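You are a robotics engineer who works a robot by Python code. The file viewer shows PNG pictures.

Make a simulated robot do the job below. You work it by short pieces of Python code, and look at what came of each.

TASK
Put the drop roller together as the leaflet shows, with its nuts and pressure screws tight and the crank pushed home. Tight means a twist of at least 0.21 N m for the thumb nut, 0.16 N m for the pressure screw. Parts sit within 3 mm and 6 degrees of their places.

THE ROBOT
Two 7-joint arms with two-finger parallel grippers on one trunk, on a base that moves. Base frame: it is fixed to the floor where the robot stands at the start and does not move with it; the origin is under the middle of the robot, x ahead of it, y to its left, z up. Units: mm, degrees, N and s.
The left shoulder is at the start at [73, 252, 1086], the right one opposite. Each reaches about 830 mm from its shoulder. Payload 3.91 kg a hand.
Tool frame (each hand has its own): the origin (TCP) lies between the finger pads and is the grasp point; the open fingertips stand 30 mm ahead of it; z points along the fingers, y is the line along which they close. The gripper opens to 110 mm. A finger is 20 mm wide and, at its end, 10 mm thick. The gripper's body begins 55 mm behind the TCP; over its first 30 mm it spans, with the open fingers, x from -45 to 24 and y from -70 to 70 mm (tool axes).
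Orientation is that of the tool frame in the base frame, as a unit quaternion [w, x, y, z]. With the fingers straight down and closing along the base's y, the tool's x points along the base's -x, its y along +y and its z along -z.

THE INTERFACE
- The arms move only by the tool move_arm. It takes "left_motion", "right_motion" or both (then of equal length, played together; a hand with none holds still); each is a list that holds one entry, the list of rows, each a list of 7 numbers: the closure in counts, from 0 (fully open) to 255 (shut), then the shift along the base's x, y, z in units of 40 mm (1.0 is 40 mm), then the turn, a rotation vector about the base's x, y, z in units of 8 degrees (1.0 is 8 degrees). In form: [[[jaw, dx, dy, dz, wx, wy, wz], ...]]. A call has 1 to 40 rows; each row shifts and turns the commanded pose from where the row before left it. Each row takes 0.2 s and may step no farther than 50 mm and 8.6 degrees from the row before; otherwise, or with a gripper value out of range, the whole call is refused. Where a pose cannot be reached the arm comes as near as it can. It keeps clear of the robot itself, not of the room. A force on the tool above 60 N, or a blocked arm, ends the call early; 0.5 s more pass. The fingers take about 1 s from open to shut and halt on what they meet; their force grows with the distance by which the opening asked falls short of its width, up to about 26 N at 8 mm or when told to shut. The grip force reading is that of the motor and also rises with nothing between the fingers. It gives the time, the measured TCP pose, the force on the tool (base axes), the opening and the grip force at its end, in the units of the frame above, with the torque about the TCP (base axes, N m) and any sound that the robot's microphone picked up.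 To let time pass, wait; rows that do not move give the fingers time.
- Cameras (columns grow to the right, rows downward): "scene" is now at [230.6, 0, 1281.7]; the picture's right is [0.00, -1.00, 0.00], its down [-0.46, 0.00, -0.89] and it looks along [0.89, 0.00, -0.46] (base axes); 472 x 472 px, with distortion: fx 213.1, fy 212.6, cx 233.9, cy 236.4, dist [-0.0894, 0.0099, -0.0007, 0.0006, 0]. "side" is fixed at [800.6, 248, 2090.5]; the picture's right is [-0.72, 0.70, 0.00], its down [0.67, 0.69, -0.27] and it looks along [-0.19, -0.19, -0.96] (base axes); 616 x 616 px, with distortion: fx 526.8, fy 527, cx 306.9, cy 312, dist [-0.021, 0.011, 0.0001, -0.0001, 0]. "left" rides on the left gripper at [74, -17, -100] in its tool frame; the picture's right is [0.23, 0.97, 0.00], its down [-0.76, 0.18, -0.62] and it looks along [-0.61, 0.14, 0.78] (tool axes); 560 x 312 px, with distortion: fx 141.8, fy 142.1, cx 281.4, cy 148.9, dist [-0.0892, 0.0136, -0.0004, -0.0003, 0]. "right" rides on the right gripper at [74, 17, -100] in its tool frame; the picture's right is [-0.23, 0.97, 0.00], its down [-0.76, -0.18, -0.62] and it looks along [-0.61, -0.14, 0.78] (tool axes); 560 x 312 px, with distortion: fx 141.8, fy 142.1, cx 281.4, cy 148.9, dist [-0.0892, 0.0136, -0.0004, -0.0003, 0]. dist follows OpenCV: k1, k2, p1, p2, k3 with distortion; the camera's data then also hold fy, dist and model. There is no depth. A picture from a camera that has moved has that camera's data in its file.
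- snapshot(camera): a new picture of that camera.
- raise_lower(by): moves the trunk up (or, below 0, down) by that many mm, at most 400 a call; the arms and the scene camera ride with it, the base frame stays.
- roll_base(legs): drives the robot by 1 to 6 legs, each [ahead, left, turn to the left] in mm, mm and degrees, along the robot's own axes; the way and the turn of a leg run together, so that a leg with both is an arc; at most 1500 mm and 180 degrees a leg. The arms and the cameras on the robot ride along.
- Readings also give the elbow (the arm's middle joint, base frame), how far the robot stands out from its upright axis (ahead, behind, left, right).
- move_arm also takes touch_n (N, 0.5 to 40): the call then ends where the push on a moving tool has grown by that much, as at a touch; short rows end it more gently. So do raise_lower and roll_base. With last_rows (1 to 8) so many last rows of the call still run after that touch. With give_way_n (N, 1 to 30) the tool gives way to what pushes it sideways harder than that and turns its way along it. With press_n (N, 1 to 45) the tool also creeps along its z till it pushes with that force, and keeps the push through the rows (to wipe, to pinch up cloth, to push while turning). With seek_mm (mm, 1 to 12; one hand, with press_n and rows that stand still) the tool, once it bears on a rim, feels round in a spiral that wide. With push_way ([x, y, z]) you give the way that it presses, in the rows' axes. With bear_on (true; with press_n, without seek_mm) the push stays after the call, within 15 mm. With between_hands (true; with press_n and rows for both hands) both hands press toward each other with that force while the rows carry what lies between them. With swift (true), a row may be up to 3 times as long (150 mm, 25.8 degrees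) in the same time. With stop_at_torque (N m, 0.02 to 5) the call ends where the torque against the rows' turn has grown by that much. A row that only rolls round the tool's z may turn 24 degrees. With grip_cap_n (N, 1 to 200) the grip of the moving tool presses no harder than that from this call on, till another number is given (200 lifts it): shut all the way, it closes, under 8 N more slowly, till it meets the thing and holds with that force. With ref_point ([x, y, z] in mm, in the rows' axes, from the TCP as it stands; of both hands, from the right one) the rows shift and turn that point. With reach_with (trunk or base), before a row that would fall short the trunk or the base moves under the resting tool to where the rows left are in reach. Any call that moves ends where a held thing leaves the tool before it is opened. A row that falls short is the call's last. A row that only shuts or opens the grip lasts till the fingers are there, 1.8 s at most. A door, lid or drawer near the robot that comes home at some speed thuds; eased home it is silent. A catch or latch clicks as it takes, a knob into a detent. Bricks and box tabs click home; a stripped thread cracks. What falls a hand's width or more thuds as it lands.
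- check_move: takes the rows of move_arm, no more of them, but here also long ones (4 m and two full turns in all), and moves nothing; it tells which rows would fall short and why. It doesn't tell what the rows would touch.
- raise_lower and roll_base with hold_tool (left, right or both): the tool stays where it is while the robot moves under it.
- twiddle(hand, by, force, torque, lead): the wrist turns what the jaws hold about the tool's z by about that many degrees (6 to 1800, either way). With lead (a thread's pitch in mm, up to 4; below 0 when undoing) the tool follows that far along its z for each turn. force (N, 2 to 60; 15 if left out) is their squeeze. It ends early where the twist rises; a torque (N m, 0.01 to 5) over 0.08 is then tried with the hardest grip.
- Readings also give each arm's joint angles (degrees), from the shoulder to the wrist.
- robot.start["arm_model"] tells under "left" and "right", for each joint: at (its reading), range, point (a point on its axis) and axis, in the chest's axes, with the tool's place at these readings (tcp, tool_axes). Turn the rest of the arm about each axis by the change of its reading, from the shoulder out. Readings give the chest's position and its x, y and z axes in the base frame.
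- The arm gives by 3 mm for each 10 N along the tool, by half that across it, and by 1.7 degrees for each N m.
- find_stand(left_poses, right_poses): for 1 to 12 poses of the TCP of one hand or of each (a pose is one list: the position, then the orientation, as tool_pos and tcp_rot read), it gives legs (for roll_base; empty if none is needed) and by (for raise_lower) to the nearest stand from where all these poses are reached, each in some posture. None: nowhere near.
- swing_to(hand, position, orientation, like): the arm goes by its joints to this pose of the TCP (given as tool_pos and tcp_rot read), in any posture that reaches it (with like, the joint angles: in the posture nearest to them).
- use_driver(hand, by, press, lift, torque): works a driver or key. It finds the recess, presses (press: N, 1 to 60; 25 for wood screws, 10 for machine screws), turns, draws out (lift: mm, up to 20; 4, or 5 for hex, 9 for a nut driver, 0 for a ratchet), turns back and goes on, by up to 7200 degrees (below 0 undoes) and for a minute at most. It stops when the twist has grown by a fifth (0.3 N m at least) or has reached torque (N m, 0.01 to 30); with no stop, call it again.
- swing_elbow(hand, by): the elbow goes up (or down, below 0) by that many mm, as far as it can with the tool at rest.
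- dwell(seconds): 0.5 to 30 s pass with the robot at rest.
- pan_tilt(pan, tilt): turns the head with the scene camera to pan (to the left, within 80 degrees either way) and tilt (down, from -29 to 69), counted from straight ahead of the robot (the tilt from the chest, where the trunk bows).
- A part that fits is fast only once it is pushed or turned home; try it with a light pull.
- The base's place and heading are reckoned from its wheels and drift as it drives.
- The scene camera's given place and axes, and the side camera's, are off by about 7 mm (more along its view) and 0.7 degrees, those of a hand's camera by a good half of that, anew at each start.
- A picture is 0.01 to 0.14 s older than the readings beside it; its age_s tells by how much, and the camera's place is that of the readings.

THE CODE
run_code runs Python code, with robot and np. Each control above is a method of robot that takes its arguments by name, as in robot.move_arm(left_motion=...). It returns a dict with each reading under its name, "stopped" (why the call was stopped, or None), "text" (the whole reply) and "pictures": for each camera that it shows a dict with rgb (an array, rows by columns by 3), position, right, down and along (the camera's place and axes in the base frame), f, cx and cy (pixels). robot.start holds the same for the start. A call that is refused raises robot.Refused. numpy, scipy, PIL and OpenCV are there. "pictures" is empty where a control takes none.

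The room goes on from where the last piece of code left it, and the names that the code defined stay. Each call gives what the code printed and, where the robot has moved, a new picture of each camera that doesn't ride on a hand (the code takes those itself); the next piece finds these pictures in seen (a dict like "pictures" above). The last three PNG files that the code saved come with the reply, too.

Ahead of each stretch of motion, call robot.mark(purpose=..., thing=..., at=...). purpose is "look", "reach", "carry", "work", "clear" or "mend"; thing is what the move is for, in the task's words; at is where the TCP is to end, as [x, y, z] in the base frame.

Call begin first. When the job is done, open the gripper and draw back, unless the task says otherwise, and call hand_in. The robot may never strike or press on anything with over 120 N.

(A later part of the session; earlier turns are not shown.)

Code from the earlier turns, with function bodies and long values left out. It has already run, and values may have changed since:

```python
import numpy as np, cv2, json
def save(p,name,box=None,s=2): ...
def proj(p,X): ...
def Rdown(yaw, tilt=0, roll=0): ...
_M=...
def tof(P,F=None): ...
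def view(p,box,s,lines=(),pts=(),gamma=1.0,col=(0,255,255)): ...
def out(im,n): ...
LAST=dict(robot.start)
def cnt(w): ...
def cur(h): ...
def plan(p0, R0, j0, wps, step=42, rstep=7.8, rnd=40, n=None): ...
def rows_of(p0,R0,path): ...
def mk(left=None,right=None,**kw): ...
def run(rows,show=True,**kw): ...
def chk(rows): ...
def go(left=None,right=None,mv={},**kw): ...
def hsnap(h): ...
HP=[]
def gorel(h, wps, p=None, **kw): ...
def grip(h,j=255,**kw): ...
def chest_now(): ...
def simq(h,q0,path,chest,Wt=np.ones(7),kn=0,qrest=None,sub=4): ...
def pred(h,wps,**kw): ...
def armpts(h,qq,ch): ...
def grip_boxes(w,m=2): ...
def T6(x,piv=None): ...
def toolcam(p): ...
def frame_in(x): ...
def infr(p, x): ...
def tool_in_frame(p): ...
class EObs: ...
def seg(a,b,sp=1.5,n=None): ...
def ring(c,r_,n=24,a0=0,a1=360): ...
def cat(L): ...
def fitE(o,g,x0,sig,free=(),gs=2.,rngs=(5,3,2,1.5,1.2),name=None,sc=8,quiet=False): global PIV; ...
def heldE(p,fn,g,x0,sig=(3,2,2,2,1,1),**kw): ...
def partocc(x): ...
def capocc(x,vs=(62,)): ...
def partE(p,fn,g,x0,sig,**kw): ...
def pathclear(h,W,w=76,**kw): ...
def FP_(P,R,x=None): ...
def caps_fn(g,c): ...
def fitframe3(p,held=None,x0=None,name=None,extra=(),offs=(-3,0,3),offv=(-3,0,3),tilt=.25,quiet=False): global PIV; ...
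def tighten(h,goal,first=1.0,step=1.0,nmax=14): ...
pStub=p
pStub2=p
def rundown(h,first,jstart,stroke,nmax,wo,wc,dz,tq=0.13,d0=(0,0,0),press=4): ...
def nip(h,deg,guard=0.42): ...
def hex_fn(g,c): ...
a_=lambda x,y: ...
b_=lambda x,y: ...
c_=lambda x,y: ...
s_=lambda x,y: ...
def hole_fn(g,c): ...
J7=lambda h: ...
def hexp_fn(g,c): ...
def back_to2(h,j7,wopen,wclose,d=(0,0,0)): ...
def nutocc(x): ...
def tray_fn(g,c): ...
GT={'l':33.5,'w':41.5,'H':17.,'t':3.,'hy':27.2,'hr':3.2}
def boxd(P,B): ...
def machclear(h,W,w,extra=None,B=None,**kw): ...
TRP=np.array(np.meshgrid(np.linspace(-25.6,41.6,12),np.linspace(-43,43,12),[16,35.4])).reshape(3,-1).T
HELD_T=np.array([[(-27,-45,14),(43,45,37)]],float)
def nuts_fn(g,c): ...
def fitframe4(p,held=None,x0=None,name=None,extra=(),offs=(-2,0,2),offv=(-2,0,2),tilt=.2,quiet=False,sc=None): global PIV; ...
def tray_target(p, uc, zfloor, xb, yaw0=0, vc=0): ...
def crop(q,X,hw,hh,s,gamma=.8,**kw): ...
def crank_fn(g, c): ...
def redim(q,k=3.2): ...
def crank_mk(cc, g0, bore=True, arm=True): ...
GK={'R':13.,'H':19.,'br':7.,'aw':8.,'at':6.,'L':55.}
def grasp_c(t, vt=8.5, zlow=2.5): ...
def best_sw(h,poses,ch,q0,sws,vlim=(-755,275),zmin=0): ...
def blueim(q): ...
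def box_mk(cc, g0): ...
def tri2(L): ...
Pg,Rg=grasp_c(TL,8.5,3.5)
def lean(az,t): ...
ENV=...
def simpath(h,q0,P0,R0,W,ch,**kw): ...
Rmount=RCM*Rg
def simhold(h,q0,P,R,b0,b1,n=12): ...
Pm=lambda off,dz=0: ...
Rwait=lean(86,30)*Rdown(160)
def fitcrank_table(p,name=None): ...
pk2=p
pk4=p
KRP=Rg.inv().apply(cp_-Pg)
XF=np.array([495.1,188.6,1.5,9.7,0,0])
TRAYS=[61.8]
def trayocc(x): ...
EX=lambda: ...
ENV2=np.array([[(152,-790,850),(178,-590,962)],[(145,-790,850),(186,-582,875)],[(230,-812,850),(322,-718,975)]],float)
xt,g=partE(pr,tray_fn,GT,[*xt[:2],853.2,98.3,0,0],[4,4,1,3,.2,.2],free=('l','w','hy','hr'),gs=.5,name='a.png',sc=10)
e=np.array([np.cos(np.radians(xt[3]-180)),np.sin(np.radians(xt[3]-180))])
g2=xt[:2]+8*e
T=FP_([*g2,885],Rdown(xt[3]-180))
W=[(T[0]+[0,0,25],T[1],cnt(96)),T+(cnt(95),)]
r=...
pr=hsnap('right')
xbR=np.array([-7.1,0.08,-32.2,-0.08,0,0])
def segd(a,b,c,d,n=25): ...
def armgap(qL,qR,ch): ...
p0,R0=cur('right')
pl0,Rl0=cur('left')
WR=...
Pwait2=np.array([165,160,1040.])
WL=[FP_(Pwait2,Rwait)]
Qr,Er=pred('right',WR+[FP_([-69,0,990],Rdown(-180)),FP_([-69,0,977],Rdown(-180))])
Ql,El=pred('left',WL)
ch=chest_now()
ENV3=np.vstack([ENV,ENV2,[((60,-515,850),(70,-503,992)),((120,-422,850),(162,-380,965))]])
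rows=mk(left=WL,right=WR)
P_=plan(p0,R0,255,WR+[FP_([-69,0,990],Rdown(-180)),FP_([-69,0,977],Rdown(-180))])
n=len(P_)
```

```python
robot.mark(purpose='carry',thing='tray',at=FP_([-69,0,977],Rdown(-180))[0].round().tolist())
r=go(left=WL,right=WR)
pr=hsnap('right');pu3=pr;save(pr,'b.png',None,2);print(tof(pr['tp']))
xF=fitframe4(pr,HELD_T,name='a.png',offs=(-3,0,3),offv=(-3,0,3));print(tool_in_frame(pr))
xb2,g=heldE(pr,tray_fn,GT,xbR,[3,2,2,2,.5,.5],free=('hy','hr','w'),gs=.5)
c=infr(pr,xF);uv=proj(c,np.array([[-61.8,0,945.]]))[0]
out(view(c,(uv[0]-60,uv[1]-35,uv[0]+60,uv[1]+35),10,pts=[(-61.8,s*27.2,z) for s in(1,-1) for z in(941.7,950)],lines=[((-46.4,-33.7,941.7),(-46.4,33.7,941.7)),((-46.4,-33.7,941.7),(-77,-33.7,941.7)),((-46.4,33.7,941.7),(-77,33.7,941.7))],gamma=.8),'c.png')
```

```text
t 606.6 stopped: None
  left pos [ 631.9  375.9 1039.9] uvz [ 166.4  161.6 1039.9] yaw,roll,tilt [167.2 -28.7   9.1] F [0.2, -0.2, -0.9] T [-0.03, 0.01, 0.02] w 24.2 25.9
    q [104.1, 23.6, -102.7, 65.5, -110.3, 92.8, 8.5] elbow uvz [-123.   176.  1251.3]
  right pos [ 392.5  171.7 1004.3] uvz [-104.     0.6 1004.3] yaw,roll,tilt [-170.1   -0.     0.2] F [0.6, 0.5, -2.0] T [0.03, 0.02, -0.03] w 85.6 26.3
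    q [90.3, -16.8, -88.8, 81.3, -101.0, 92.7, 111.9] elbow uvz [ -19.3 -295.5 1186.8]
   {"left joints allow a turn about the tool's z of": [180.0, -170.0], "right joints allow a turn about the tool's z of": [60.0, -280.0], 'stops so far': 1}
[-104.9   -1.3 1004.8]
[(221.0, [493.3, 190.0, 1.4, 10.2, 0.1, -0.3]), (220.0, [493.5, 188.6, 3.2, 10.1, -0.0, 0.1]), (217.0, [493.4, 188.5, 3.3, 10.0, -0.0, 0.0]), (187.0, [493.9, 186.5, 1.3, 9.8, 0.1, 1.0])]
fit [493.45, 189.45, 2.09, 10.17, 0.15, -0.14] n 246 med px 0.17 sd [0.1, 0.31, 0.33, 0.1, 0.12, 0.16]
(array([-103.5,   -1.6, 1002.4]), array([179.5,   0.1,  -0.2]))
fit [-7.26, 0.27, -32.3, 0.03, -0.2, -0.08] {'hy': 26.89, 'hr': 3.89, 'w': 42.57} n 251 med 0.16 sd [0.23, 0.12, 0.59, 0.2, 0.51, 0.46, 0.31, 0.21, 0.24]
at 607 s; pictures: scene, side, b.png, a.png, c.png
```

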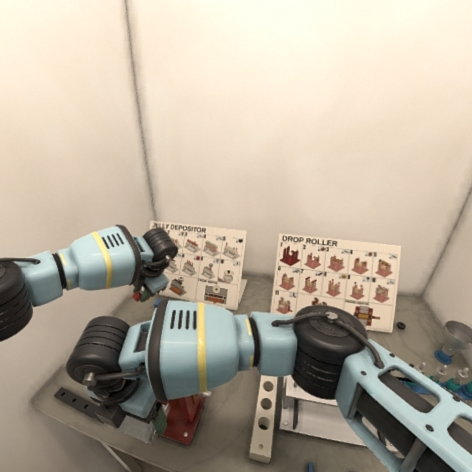

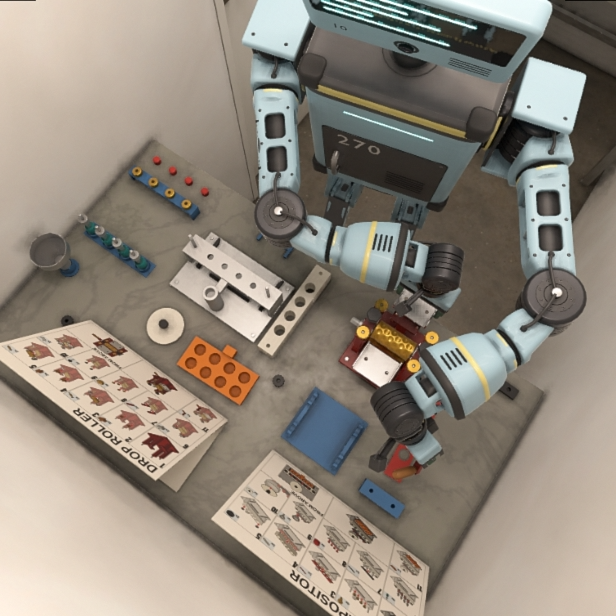

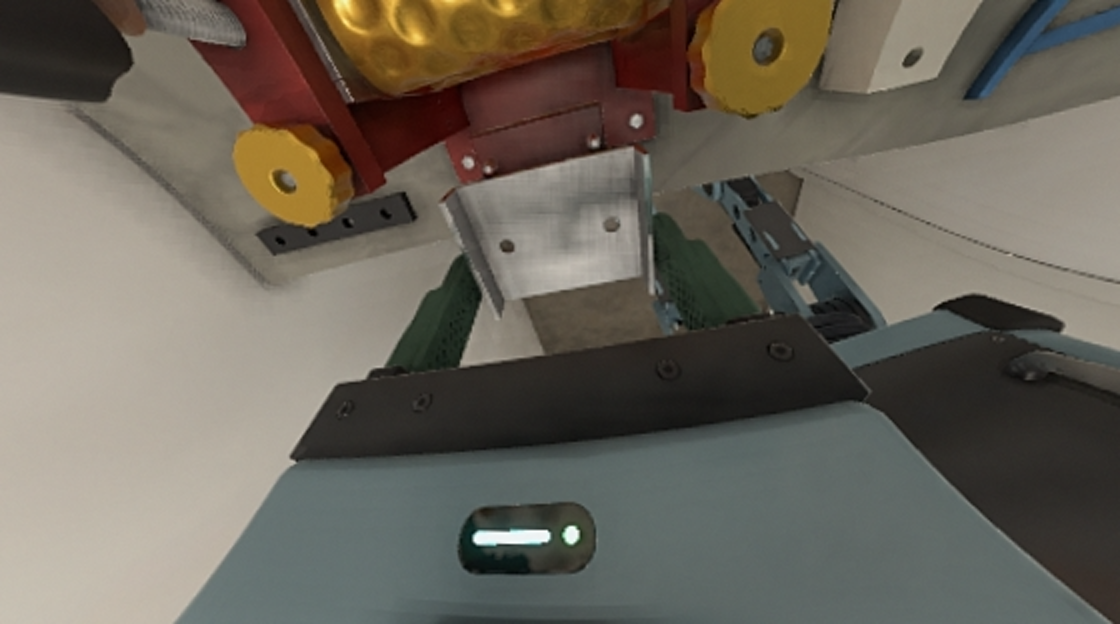

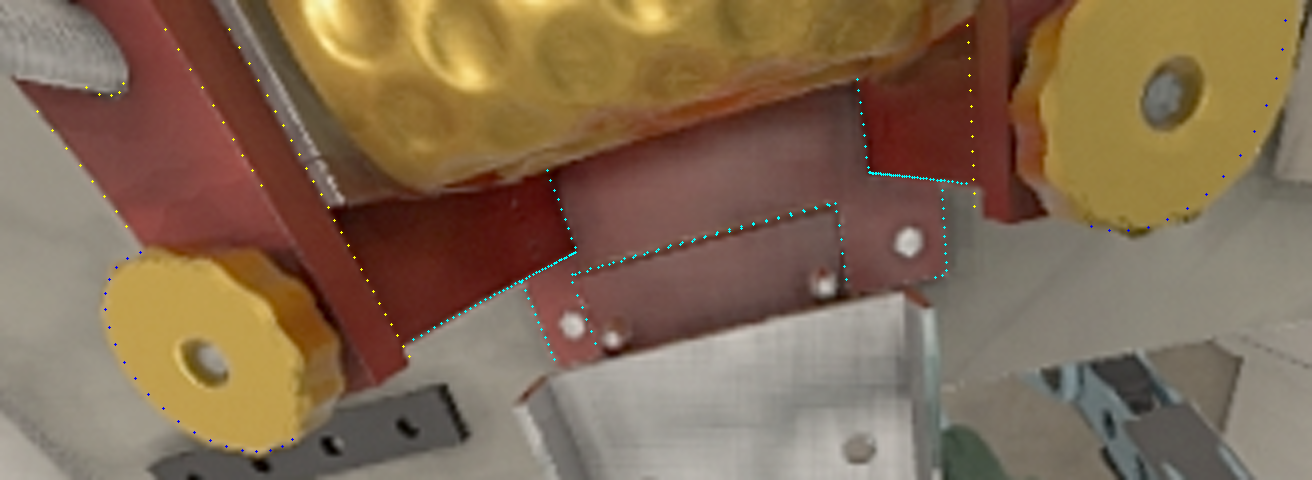

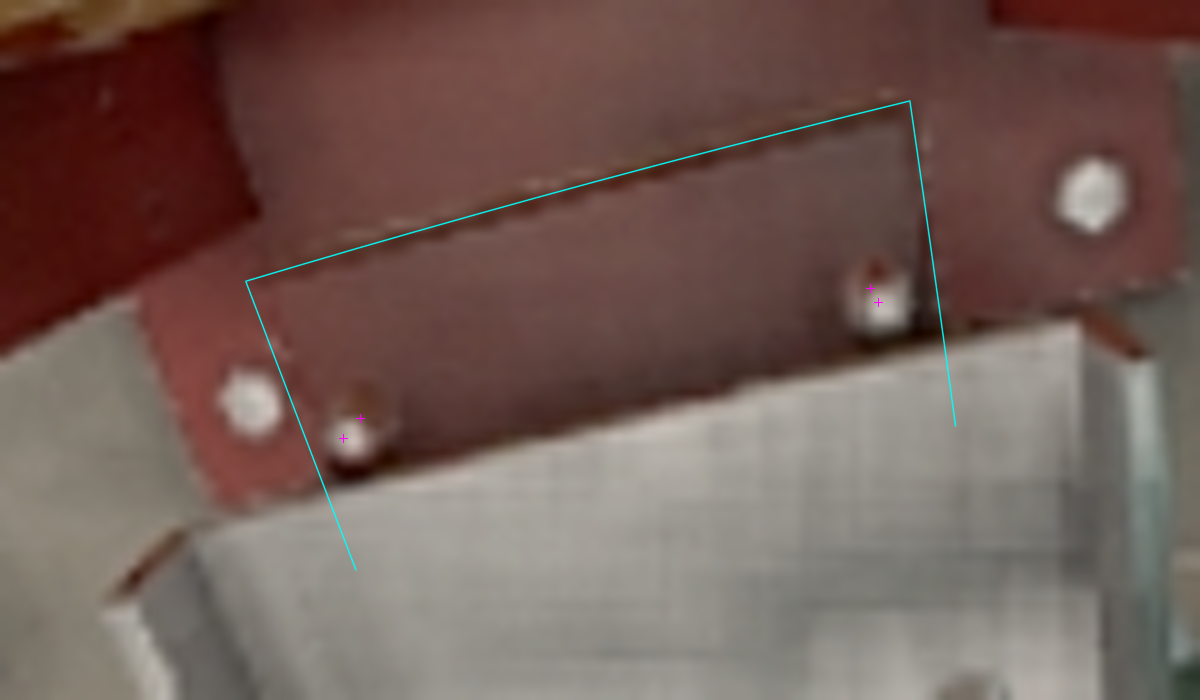

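```python
xbR=np.array([-7.2,0.17,-32.2,0,0,0])
T=tray_target(pr,-61.7,957.5,xbR,yaw0=-180.15,vc=-0.4);print(T[0]-pr['tp'])
r=gorel('right',[T],pr,step=14,mv=dict(touch_n=6))
pr=hsnap('right');pu4=pr;save(pr,'b.png',(160,30,380,190),6)
xF=fitframe4(pr,HELD_T,name='a.png',x0=pu3['xF']*[1,1,1,1,0,0]);print(tool_in_frame(pr))
xb2,g=heldE(pr,tray_fn,GT,xbR,[3,2,2,2,.5,.5],free=('hy','hr','w'),gs=.5)
print(tray_target(pr,-61.7,957.5,xbR,yaw0=-180,vc=0)[0]-pr['tp'])
```

```text
[ 33.7   7.4 -12.9]
t 608.6 stopped: None
  right pos [424.9 178.  991. ] uvz [-71.    1.4 991. ] yaw,roll,tilt [-169.8    0.3    0. ] F [-0.2, -0.3, -1.5] T [-0.02, 0.04, 0.01] w 85.6 26.0
    q [89.9, -15.9, -89.6, 76.1, -101.5, 91.1, 105.6] elbow uvz [ -13.5 -304.  1181.5]
   {"right joints allow a turn about the tool's z of": [70.0, -270.0], 'stops so far': 1}
[(163.0, [493.8, 187.7, 3.6, 9.8, 0.2, -0.2]), (162.0, [493.8, 187.7, 3.6, 9.8, 0.1, -0.2]), (162.0, [493.9, 187.7, 3.6, 9.8, 0.2, -0.2]), (157.0, [493.8, 187.7, 3.6, 9.8, 0.1, -0.3])]
fit [493.85, 187.69, 3.6, 9.78, 0.2, -0.16] n 190 med px 0.19 sd [0.14, 0.12, 0.13, 0.11, 0.27, 0.24]
(array([-69.2,   0.8, 988.2]), array([-179.7,    0.3,    0.2]))
fit [-7.06, 0.24, -32.58, 0.01, -0.25, -0.07] {'hy': 27.02, 'hr': 3.55, 'w': 42.68} n 244 med 0.16 sd [0.27, 0.12, 0.68, 0.21, 0.61, 0.46, 0.25, 0.2, 0.25]
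[ 0.3 -0.7  1.4]
at 609 s; pictures: scene, side, b.png, a.png
```

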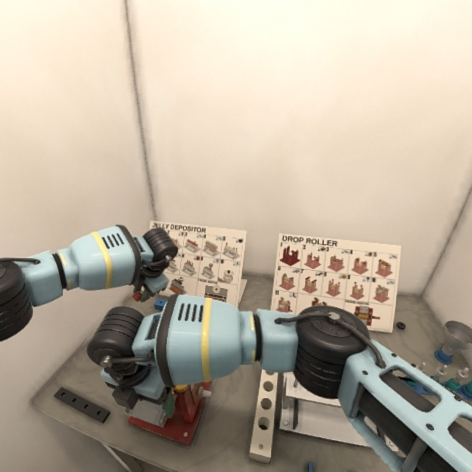

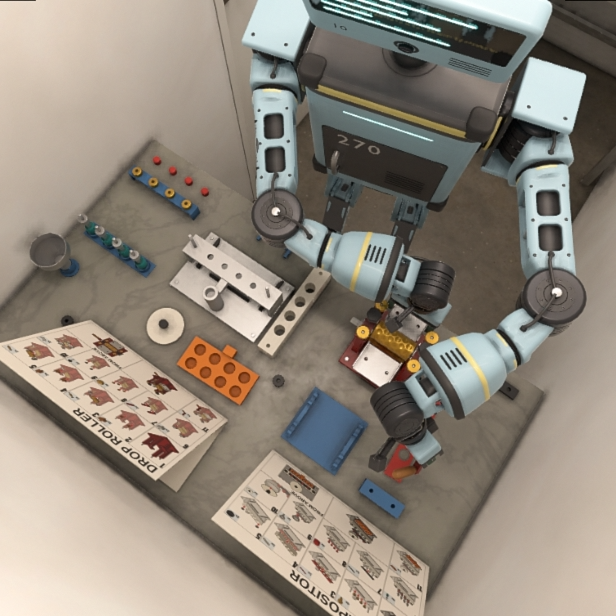

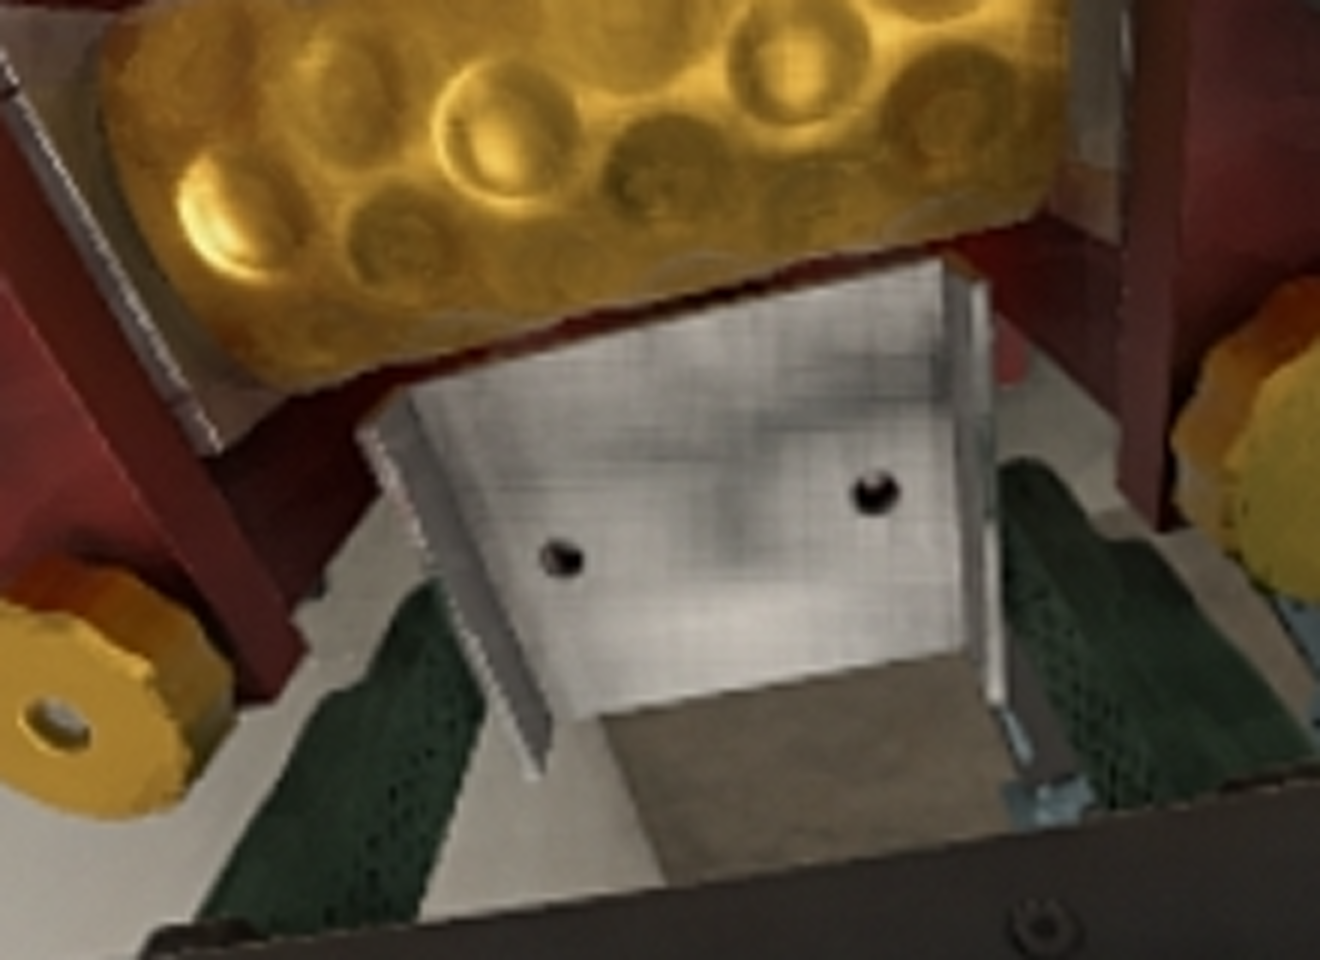

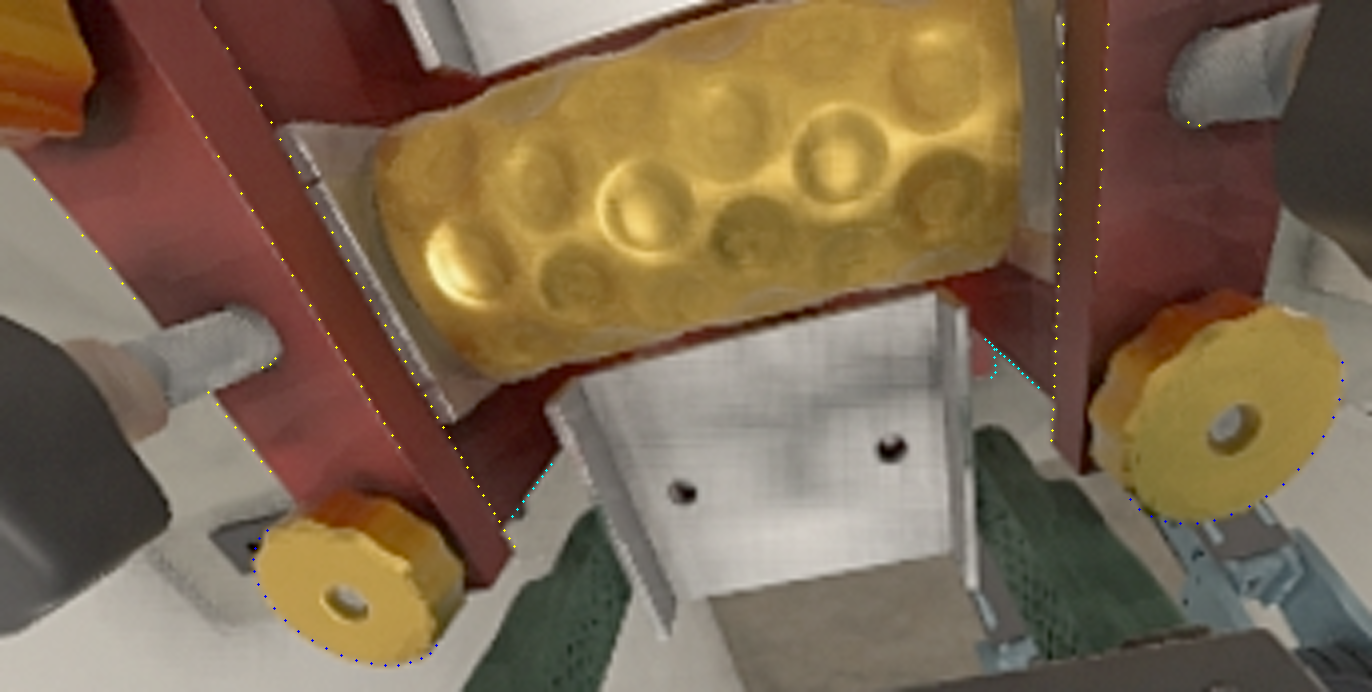

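```python
d=tray_target(pr,-61.75,957.5,xbR,yaw0=-180,vc=0)[0]-pr['tp'];d[2]=0;print(d)
rows=[[255,*((d+[0,0,-1.5])/40),0,0,-0.2/8]]+[[255,0,0,-2.1/40,0,0,0]]*7
r=run({'right':rows},touch_n=6)
pr=hsnap('right');pu5=pr;save(pr,'b.png',(180,50,360,180),7)
xF=fitframe4(pr,HELD_T,name='a.png',offs=(0,),offv=(0,),x0=pu4['xF']*[1,1,1,1,0,0]);print(tool_in_frame(pr))
xb2,g=heldE(pr,tray_fn,GT,xbR,[3,2,2,2,1.5,1.5],free=('hy','hr','w'),gs=.5)
```

```text
[ 0.3 -0.7  0. ]
t 610.9 stopped: stopped in row 8 (right hand): the force on the tool changed by as much as was asked; the commanded pose now lies on the row's line, as far along as the tool got
  right pos [424.2 177.6 980.9] uvz [-71.7   1.1 980.9] yaw,roll,tilt [-169.9    0.    -0.2] F [0.1, -0.9, -2.0] T [0.0, 0.03, 0.02] w 85.6 26.5
    q [89.0, -15.6, -90.6, 76.1, -102.4, 89.9, 105.6] elbow uvz [ -14.5 -302.5 1175.5]
   {"right joints allow a turn about the tool's z of": [70.0, -270.0], 'stops so far': 1, 'stopped in row 8 (right hand)': "the force on the tool changed by as much as was asked; the commanded pose now lies on the row's line, as far along as the tool got"}
[(163.0, [493.0, 186.3, 3.4, 9.8, 0.6, -0.2])]
fit [492.96, 186.26, 3.41, 9.82, 0.54, -0.17] n 202 med px 0.18 sd [0.13, 0.12, 0.1, 0.1, 0.2, 0.15]
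(array([-68.5,   0.2, 976.4]), array([-179.8,    0.8,   -0.2]))
fit [-6.59, 0.2, -32.96, -0.18, 0.09, -0.32] {'hy': 27.02, 'hr': 4.01, 'w': 42.87} n 251 med 0.17 sd [0.31, 0.13, 0.77, 0.27, 0.65, 0.76, 0.28, 0.21, 0.3]
at 611 s; pictures: scene, side, b.png, a.png
```

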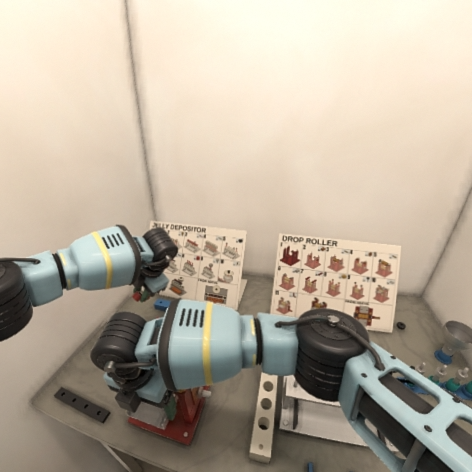

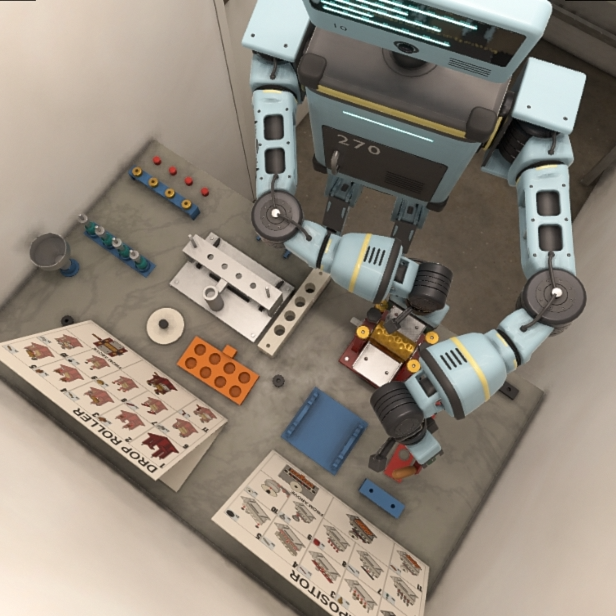

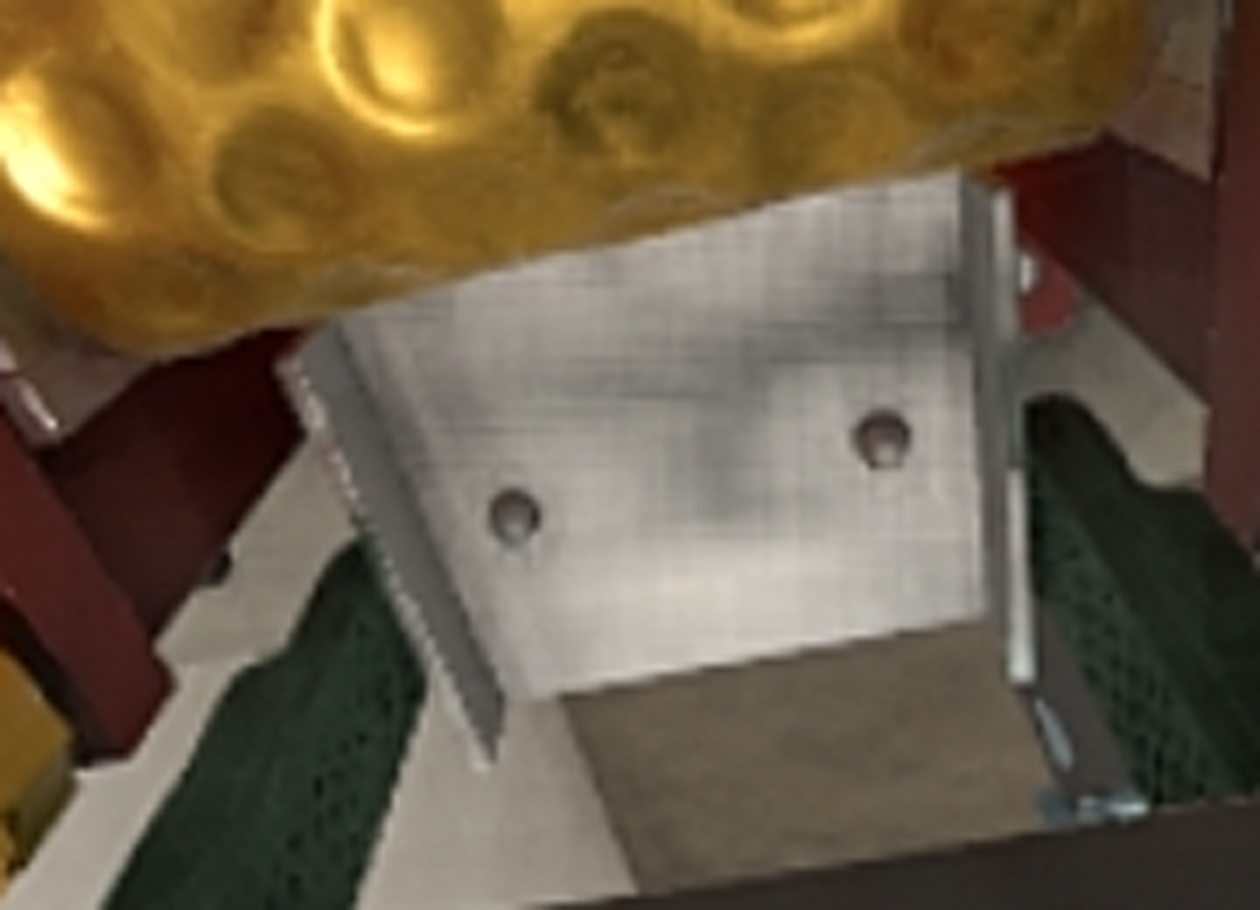

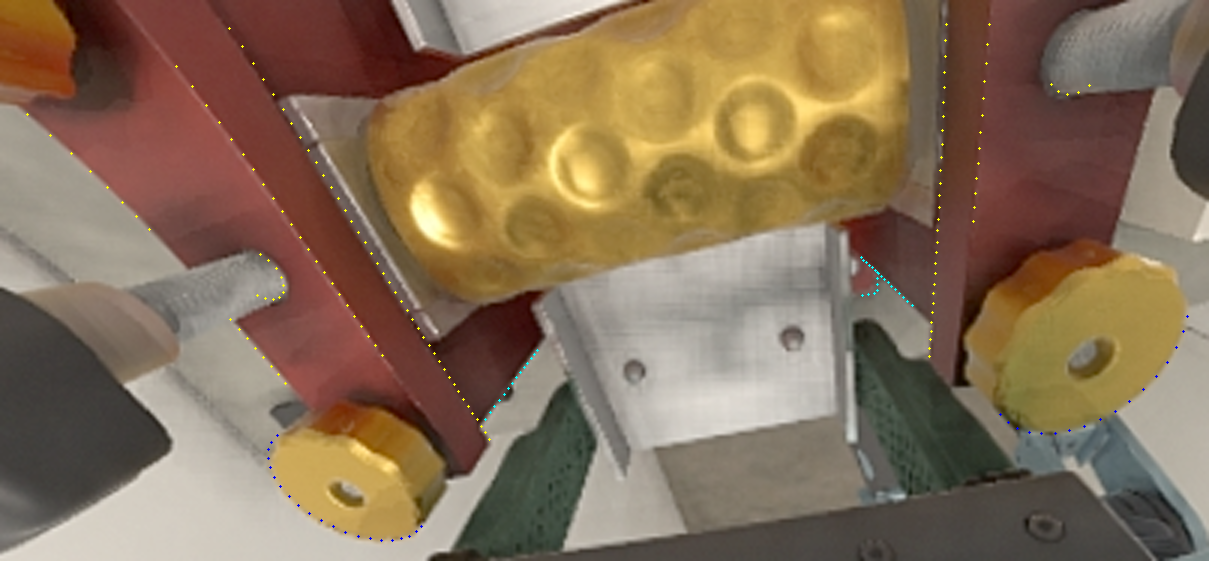

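```python
TRAYS.append(-61.8)
p=hsnap('left');pk7=p
# handle model: body of revolution, radius r0 at z0, r1 at z1 (widest), r2 at z2 (top)
def handle_mk(cc,g0):
    th=np.arctan2(cc[1],cc[0]-g0['L'])
    def fn(g,c):
        L=[];dd=np.hypot(cc[0]-g0['L'],cc[1])
        for s in(1,-1):
            Pp=[]
            for r_,z in((g['r0'],6),(g['r1'],g['z1'])):
                a=th+s*np.arccos(min(1,r_/dd));Pp.append([g['L']+r_*np.cos(a),r_*np.sin(a),z])
            L.append(seg(*Pp,n=24))
        L.append(ring((g['L'],0,g['z2']),g['r2'],18,np.degrees(th)+180-70,np.degrees(th)+180+70))
        return cat(L)
    return fn
def hub_mk(cc,g0):
    def fn(g,c):
        L=[ring((0,0,0),g['R'],22,52,308),ring((0,0,0),g['br'],20)]
        for s in(1,-1): L.append(seg((g['R']+3,s*g['aw'],-.3),(g['L']-12,s*g['aw'],-.3),n=20))
        return cat(L)
    return fn
GK.update(r0=8.5,r1=11.,z1=38.,z2=48.,r2=9.,L=55.)
def crankcam(p):
    c=toolcam(p)
    for k in('position','right','down','along'): c[k]=Rg.apply(c[k])
    c['position']=c['position']+Pg;return c      # camera in nominal crank coordinates
c=crankcam(pk2);print(c['position'])
def cl(g,x):
    t,R=T6(x,(0,0,0));L=[]
    for cz,r_,cx in((0,g['R'],0),(-19,g['R'],0),(0,g['br'],0),(-19,g['br'],0),(0,g['r0'],g['L']),(g['z1'],g['r1'],g['L']),(g['z2'],g['r2'],g['L'])):
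        P=t+R.apply(ring((cx,0,cz),r_,24)[0]);L+=[(P[i],P[i-1]) for i in range(24)]
    return L
out(np.hstack([view(crankcam(q),(255,30,330,155),8,lines=cl(GK,np.zeros(6)) if k else (),gamma=.7) for q,k in((pk2,1),(pk4,1),(pk7,0))]),'a.png')
```

```text
[-37.1  20.4 135.2]
at 611 s; pictures: a.png
```

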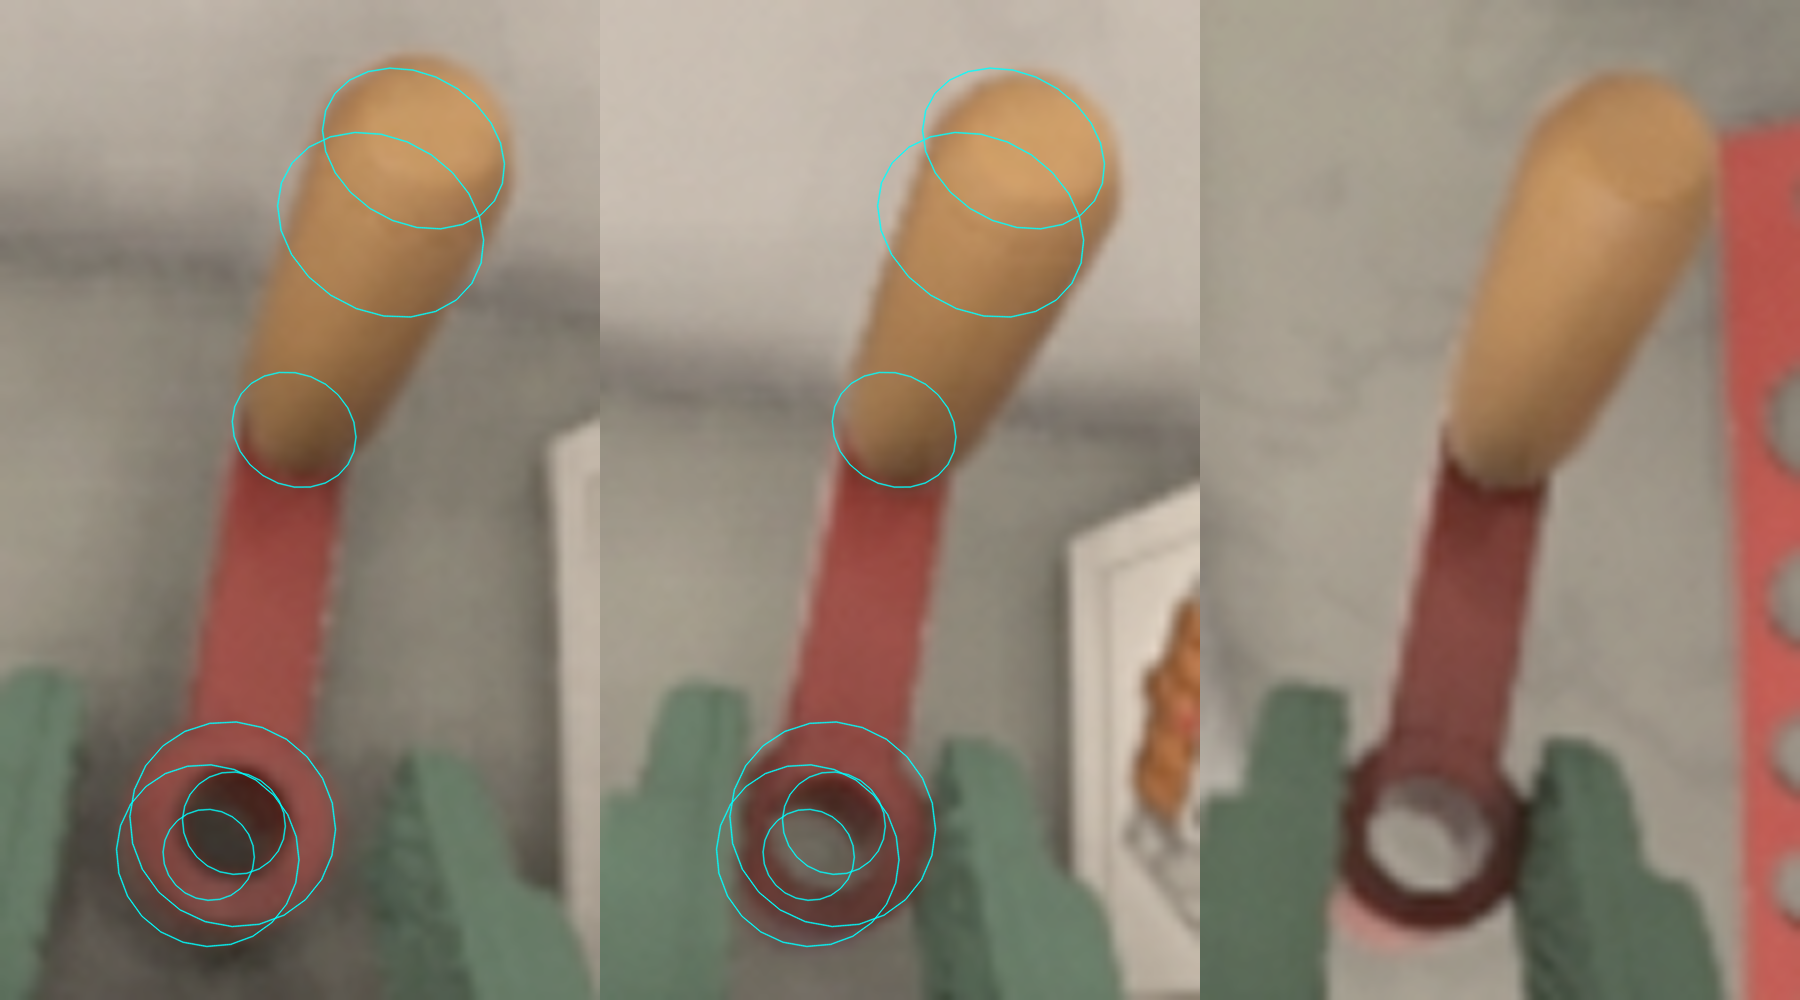

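```python
c=crankcam(pk7);oc=[(Pg,Rg,grip_boxes(pk7['w'],m=0))]
xh,gh=fitE(EObs(c,hub_mk(c['position'],GK),oc),{**GK,'R':12.5,'br':7.3},[-.8,0,-.5,0,0,0],[2,1,.7,2,.5,.5],free=('R','br','aw'),gs=1,name='a.png',sc=14)
XF=np.array([493.9,188.3,2.0,9.8,0,0]);F0=XF[[0,1,3]]
p0,R0=cur('right');pl0,Rl0=cur('left')
WR=[FP_([-71,0,1008],Rdown(-180))+(cnt(96),),FP_([-92,-15,1075],Rdown(-178))+(cnt(96),),FP_([-70,-150,1105],Rdown(-170))+(cnt(85),),FP_([175,-545,1105],Rdown(-150))+(cnt(70),)]
WL=[FP_([140,-50,1068],lean(88,34)*Rdown(125)),FP_([50,-140,1062],lean(90,41)*Rdown(98)),FP_(Pm(28,75),Rmount)]
PR_=plan(p0,R0,cnt(96),WR);PL_=plan(pl0,Rl0,255,WL);print(len(PR_),len(PL_))
lag=len(PR_)-len(PL_)+6
rowsR=rows_of(p0,R0,PR_);rowsL=[[255,0,0,0,0,0,0]]*lag+rows_of(pl0,Rl0,PL_);rowsR+=[[rowsR[-1][0],0,0,0,0,0,0]]*(len(rowsL)-len(rowsR))
ch=chest_now();oR=simq('right',LAST['right_joint angles'],PR_,ch);oL=simq('left',LAST['left_joint angles'],PL_+plan(*PL_[-1][:2],255,[FP_(Pm(28),Rmount),FP_(Pm(0),Rmount)],step=15),ch)
print('gap',[round(armgap(oL[min(max(i-lag,0),len(oL)-1)][0],oR[min(i,len(oR)-1)][0],ch)) for i in range(len(rowsL))])
print('right elbow',tof(np.array([e for _,e in oR])).round()[[0,4,8,12,-1]].tolist(),oR[-1][0].round())
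print('left q',[o[0].round().tolist() for o in oL[::3]])
for q,_ in oL[::2]:
    tcp,R,el,wr=armpts('left',q,ch);a,b=tof(el),tof(wr);print(a.round(),b.round(),'forearm to screws',round(segd(a,b,np.array([0,-62,1052.]),np.array([0,-62,1040.]),40)),round(segd(a,b,np.array([0,62,1052.]),np.array([0,62,1040.]),40)))
ENV4=np.vstack([ENV3,[((-96,-43,941),(-28,43,962)),((-7,-104,922),(7,-76,936)),((-85,-80,850),(85,80,861))]])
print(machclear('right',WR,96,B=ENV4).round().min(0));print(machclear('left',WL+[FP_(Pm(28),Rmount)],25,KRP,B=ENV4).round().min(0))
print(chk({'left':rowsL,'right':rowsR}),len(rowsL))
```

```text
fit [-1.26, 0.28, -0.53, -1.39, 0.02, -0.02] {'R': 12.5, 'br': 7.39, 'aw': 7.48} n 76 med 0.16 sd [0.34, 0.27, 0.7, 0.58, 0.5, 0.5, 0.3, 0.26, 0.18]
19 12
gap [143, 146, 163, 191, 224, 256, 283, 306, 329, 351, 374, 400, 428, 458, 446, 436, 427, 410, 385, 357, 334, 315, 313, 320, 324]
right elbow [[-11.0, -303.0, 1187.0], [31.0, -375.0, 1225.0], [50.0, -528.0, 1221.0], [3.0, -665.0, 1220.0], [-56.0, -738.0, 1228.0]] [ 92.  66. -69.  99. -92. 103.  16.]
left q [[105.0, 22.0, -103.0, 67.0, -110.0, 94.0, 8.0], [106.0, 11.0, -103.0, 71.0, -105.0, 103.0, 1.0], [107.0, -0.0, -102.0, 74.0, -100.0, 111.0, -7.0], [106.0, -6.0, -105.0, 85.0, -94.0, 115.0, -10.0], [103.0, -7.0, -108.0, 90.0, -94.0, 114.0, -8.0], [99.0, -8.0, -111.0, 88.0, -97.0, 111.0, -8.0], [97.0, -6.0, -114.0, 88.0, -100.0, 109.0, -8.0]]
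[-119.  171. 1255.] [ 159.   45. 1207.] forearm to screws 235 184
[-100.  135. 1263.] [ 150.  -41. 1216.] forearm to screws 207 190
[ -82.   84. 1269.] [ 140. -126. 1224.] forearm to screws 198 208
[ -75.   50. 1271.] [ 107. -195. 1221.] forearm to screws 195 221
[ -72.   21. 1270.] [  59. -252. 1208.] forearm to screws 195 230
[ -70.   14. 1255.] [   9. -271. 1168.] forearm to screws 175 218
[ -70.   13. 1246.] [  -0. -272. 1152.] forearm to screws 165 210
[ -70.    9. 1230.] [  -0. -272. 1124.] forearm to screws 147 197
[ -71.    4. 1214.] [  -0. -272. 1097.] forearm to screws 130 184
[ -72.   15. 1208.] [  -0. -258. 1083.] forearm to screws 117 174
[ -73.   27. 1211.] [  -0. -244. 1083.] forearm to screws 112 170
[ 10.  10.  31.  32.  37. 109.  23. 344. 250.  89. 146.  85. 173. 113. 200. 158.  97. 110.   8.  66. 108.]
[ 22.  77.  31.  96.  60.  57.  84. 116.  91.  33.  11.  25.  22. 313. 321. 453. 195. 120.  70.   8.  32.]
every row is in reach 25
at 611 s; pictures: scene, side, a.png
```

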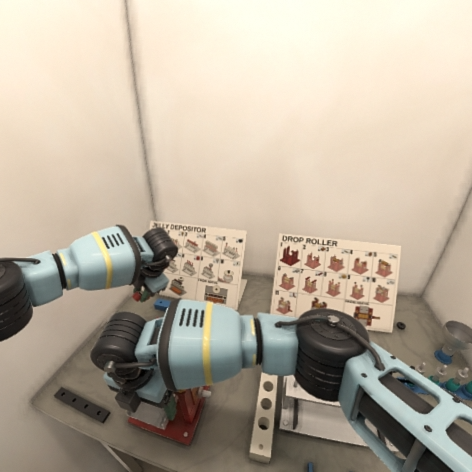

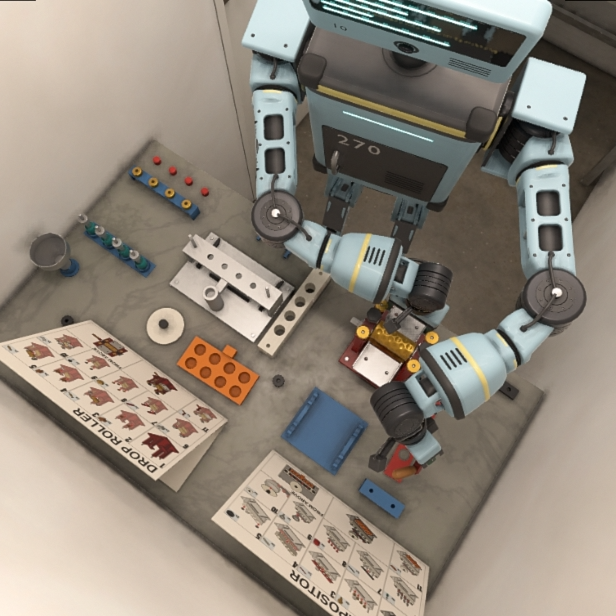

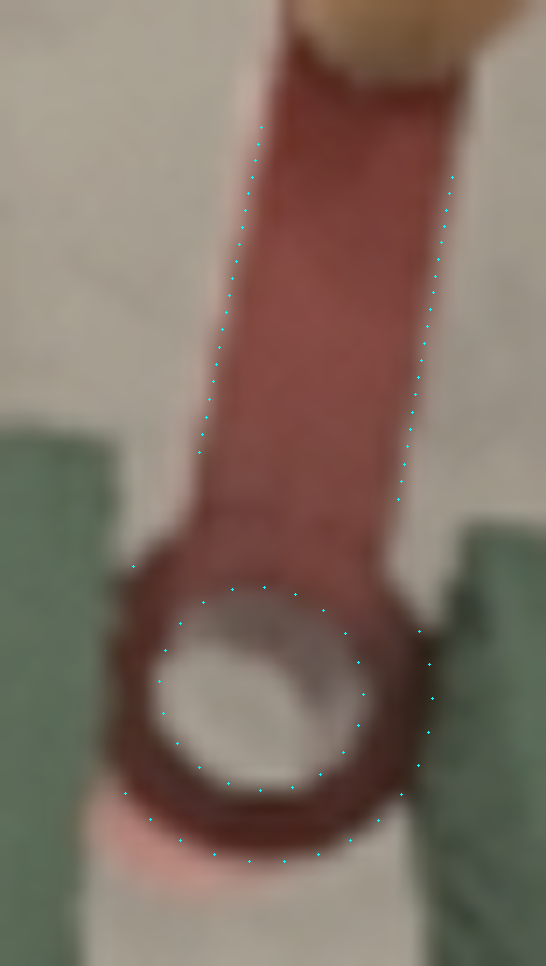

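```python
WL=[FP_([140,-50,1066],lean(88,32)*Rdown(125)),FP_([50,-140,1058],lean(90,36)*Rdown(98)),FP_(Pm(28,75),lean(90,39)*Rdown(90))]
PL_=plan(pl0,Rl0,255,WL);lag=len(PR_)-len(PL_)+4
rowsR=rows_of(p0,R0,PR_);rowsL=[[255,0,0,0,0,0,0]]*lag+rows_of(pl0,Rl0,PL_);rowsR+=[[rowsR[-1][0],0,0,0,0,0,0]]*(len(rowsL)-len(rowsR))
oL=simq('left',LAST['left_joint angles'],PL_,ch)
print('gap',[round(armgap(oL[min(max(i-lag,0),len(oL)-1)][0],oR[min(i,len(oR)-1)][0],ch)) for i in range(len(rowsL))],max(o[0][5] for o in oL))
print(machclear('left',WL+[FP_(Pm(28),Rmount)],25,KRP,B=ENV4).round().min(0))
t=chk({'left':rowsL,'right':rowsR});print(t)
if 'every row' in t:
    robot.mark(purpose='clear',thing='tray',at=WR[-1][0].round().tolist())
    r=grip('right',cnt(96),show=False)
    r=run({'left':rowsL[:lag],'right':rowsR[:lag]},show=False) if False else None
    robot.mark(purpose='carry',thing='crank',at=FP_(Pm(0),Rmount)[0].round().tolist())
    r=run({'left':rowsL,'right':rowsR})
    p=hsnap('left');pk8=p;save(p,'b.png',None,2);print(tof(p['tp']))
```

```text
gap [144, 147, 164, 192, 225, 257, 284, 307, 329, 352, 375, 401, 388, 376, 366, 358, 357, 355, 345, 327, 323, 329, 333] 114.17190338524443
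[ 20.  77.  31.  96.  61.  57.  84. 116.  89.  34.  11.  25.  21. 313. 321. 453. 195. 120.  70.  10.  32.]
every row is in reach
t 616.5 stopped: None
  left pos [ 517.1   47.  1020.4] uvz [  -1.2 -143.2 1020.4] yaw,roll,tilt [99.7 -0.  39.3] F [0.8, -1.2, -0.4] T [0.01, 0.04, -0.02] w 24.2 25.4
    q [115.8, -8.8, -117.4, 92.7, -81.5, 99.3, -8.8] elbow uvz [ -75.1    1.1 1309.4]
  right pos [ 759.7 -320.3 1105. ] uvz [ 175.4 -546.4 1105. ] yaw,roll,tilt [-140.4    0.1   -0.1] F [0.8, -1.1, 0.3] T [-0.02, 0.01, -0.02] w 70.2 0.1
    q [97.7, 67.2, -76.4, 98.7, -90.1, 100.2, 15.5] elbow uvz [ -56.8 -740.1 1241.2]
   {"left joints allow a turn about the tool's z of": [160.0, -170.0], "right joints allow a turn about the tool's z of": [150.0, -180.0], 'stops so far': 1}
[  -2.1 -142.5 1019.7]
at 616 s; pictures: scene, side, b.png
```

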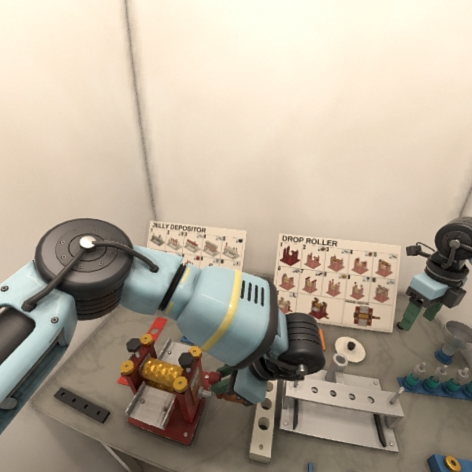

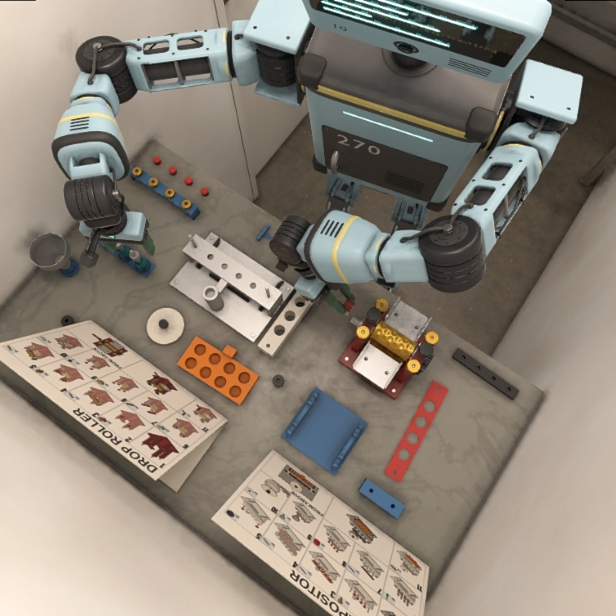

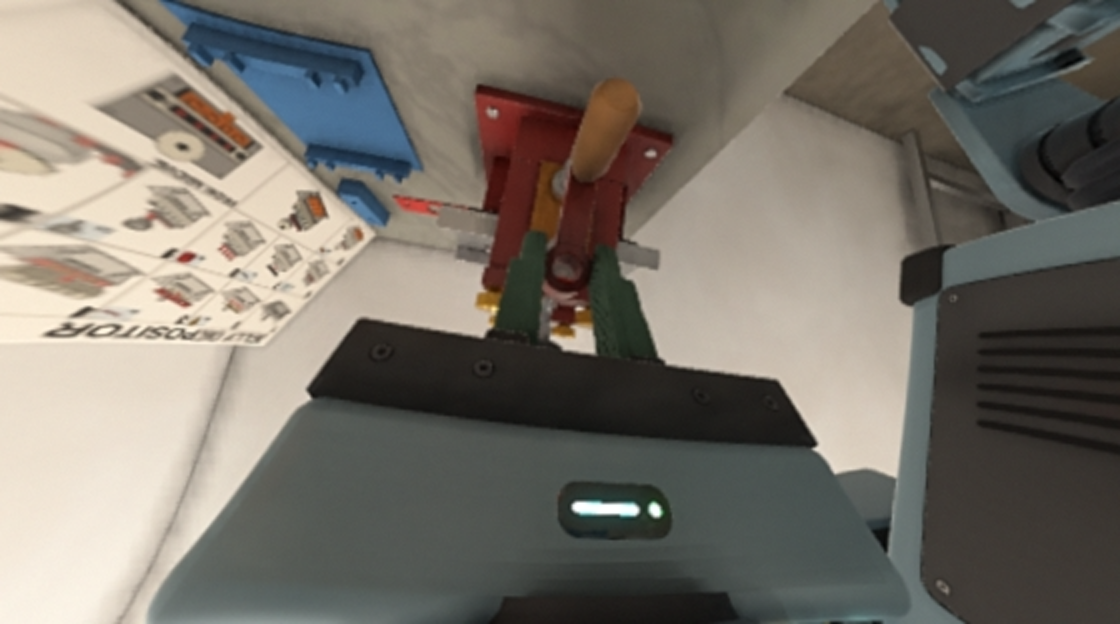

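```python
def crankocc(p):
    # crank boxes in crank coordinates -> occluder
    Rc=p['tR']*Rg.inv();tc=p['tp']-Rc.apply(Pg)
    return [(tc,Rc,np.array([((-15,-14,-20),(13,14,1)),((10,-10,-9),(66,10,1)),((42,-13,-20),(67,13,54))],float))]
xF=fitframe4(p,None,name='a.png',extra=crankocc(p),offs=(-2,0,2),offv=(-3,0,3),sc=9);print(tool_in_frame(p))
def shaft_lines(z=929.,u=0.,r=6.3,rc=11.5,v0=-78.5,v1=-83.5,v2=-103.5):
    L=[];a=np.radians(np.arange(25)*15)
    for v,rr in((v0,rc),(v1,rc),(v1,r),(v2,r)):
        P=np.c_[u+rr*np.cos(a),v+0*a,z+rr*np.sin(a)];L+=[(P[i],P[i+1]) for i in range(24)]
    return L
ims=[]
for q in(pStub,pStub2,HP[116]):
    if 'xF' not in q: continue
    c=infr(q,q['xF']);uv=proj(c,np.array([[0,-90,929.]]))[0];print(c['position'])
    ims.append(view(c,[uv[0]-16,uv[1]-20,uv[0]+16,uv[1]+20],20,lines=shaft_lines(),gamma=.8))
out(np.hstack([i[:800,:640] for i in ims if i.shape[0]>=800 and i.shape[1]>=640]),'c.png')
```

```text
[(302.0, [492.2, 188.4, 0.3, 10.3, -0.0, 1.0]), (302.0, [492.2, 188.4, 0.3, 10.3, -0.0, 1.0]), (301.0, [492.2, 188.5, 0.2, 10.2, -0.0, 0.9]), (301.0, [492.2, 188.4, 0.3, 10.3, -0.0, 0.9])]
fit [492.17, 188.2, 0.2, 10.27, -0.03, 1.22] n 348 med px 0.19 sd [0.27, 1.05, 0.65, 0.2, 0.13, 0.57]
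(array([  -1.6, -141.8, 1022.5]), array([ 89.6, -37.9,   0. ]))
[ -38.9 -134.8 1158.6]
[ -38.4 -133.7 1142.9]
[ -35.9  131.3 1203.7]
at 616 s; pictures: a.png, c.png
```

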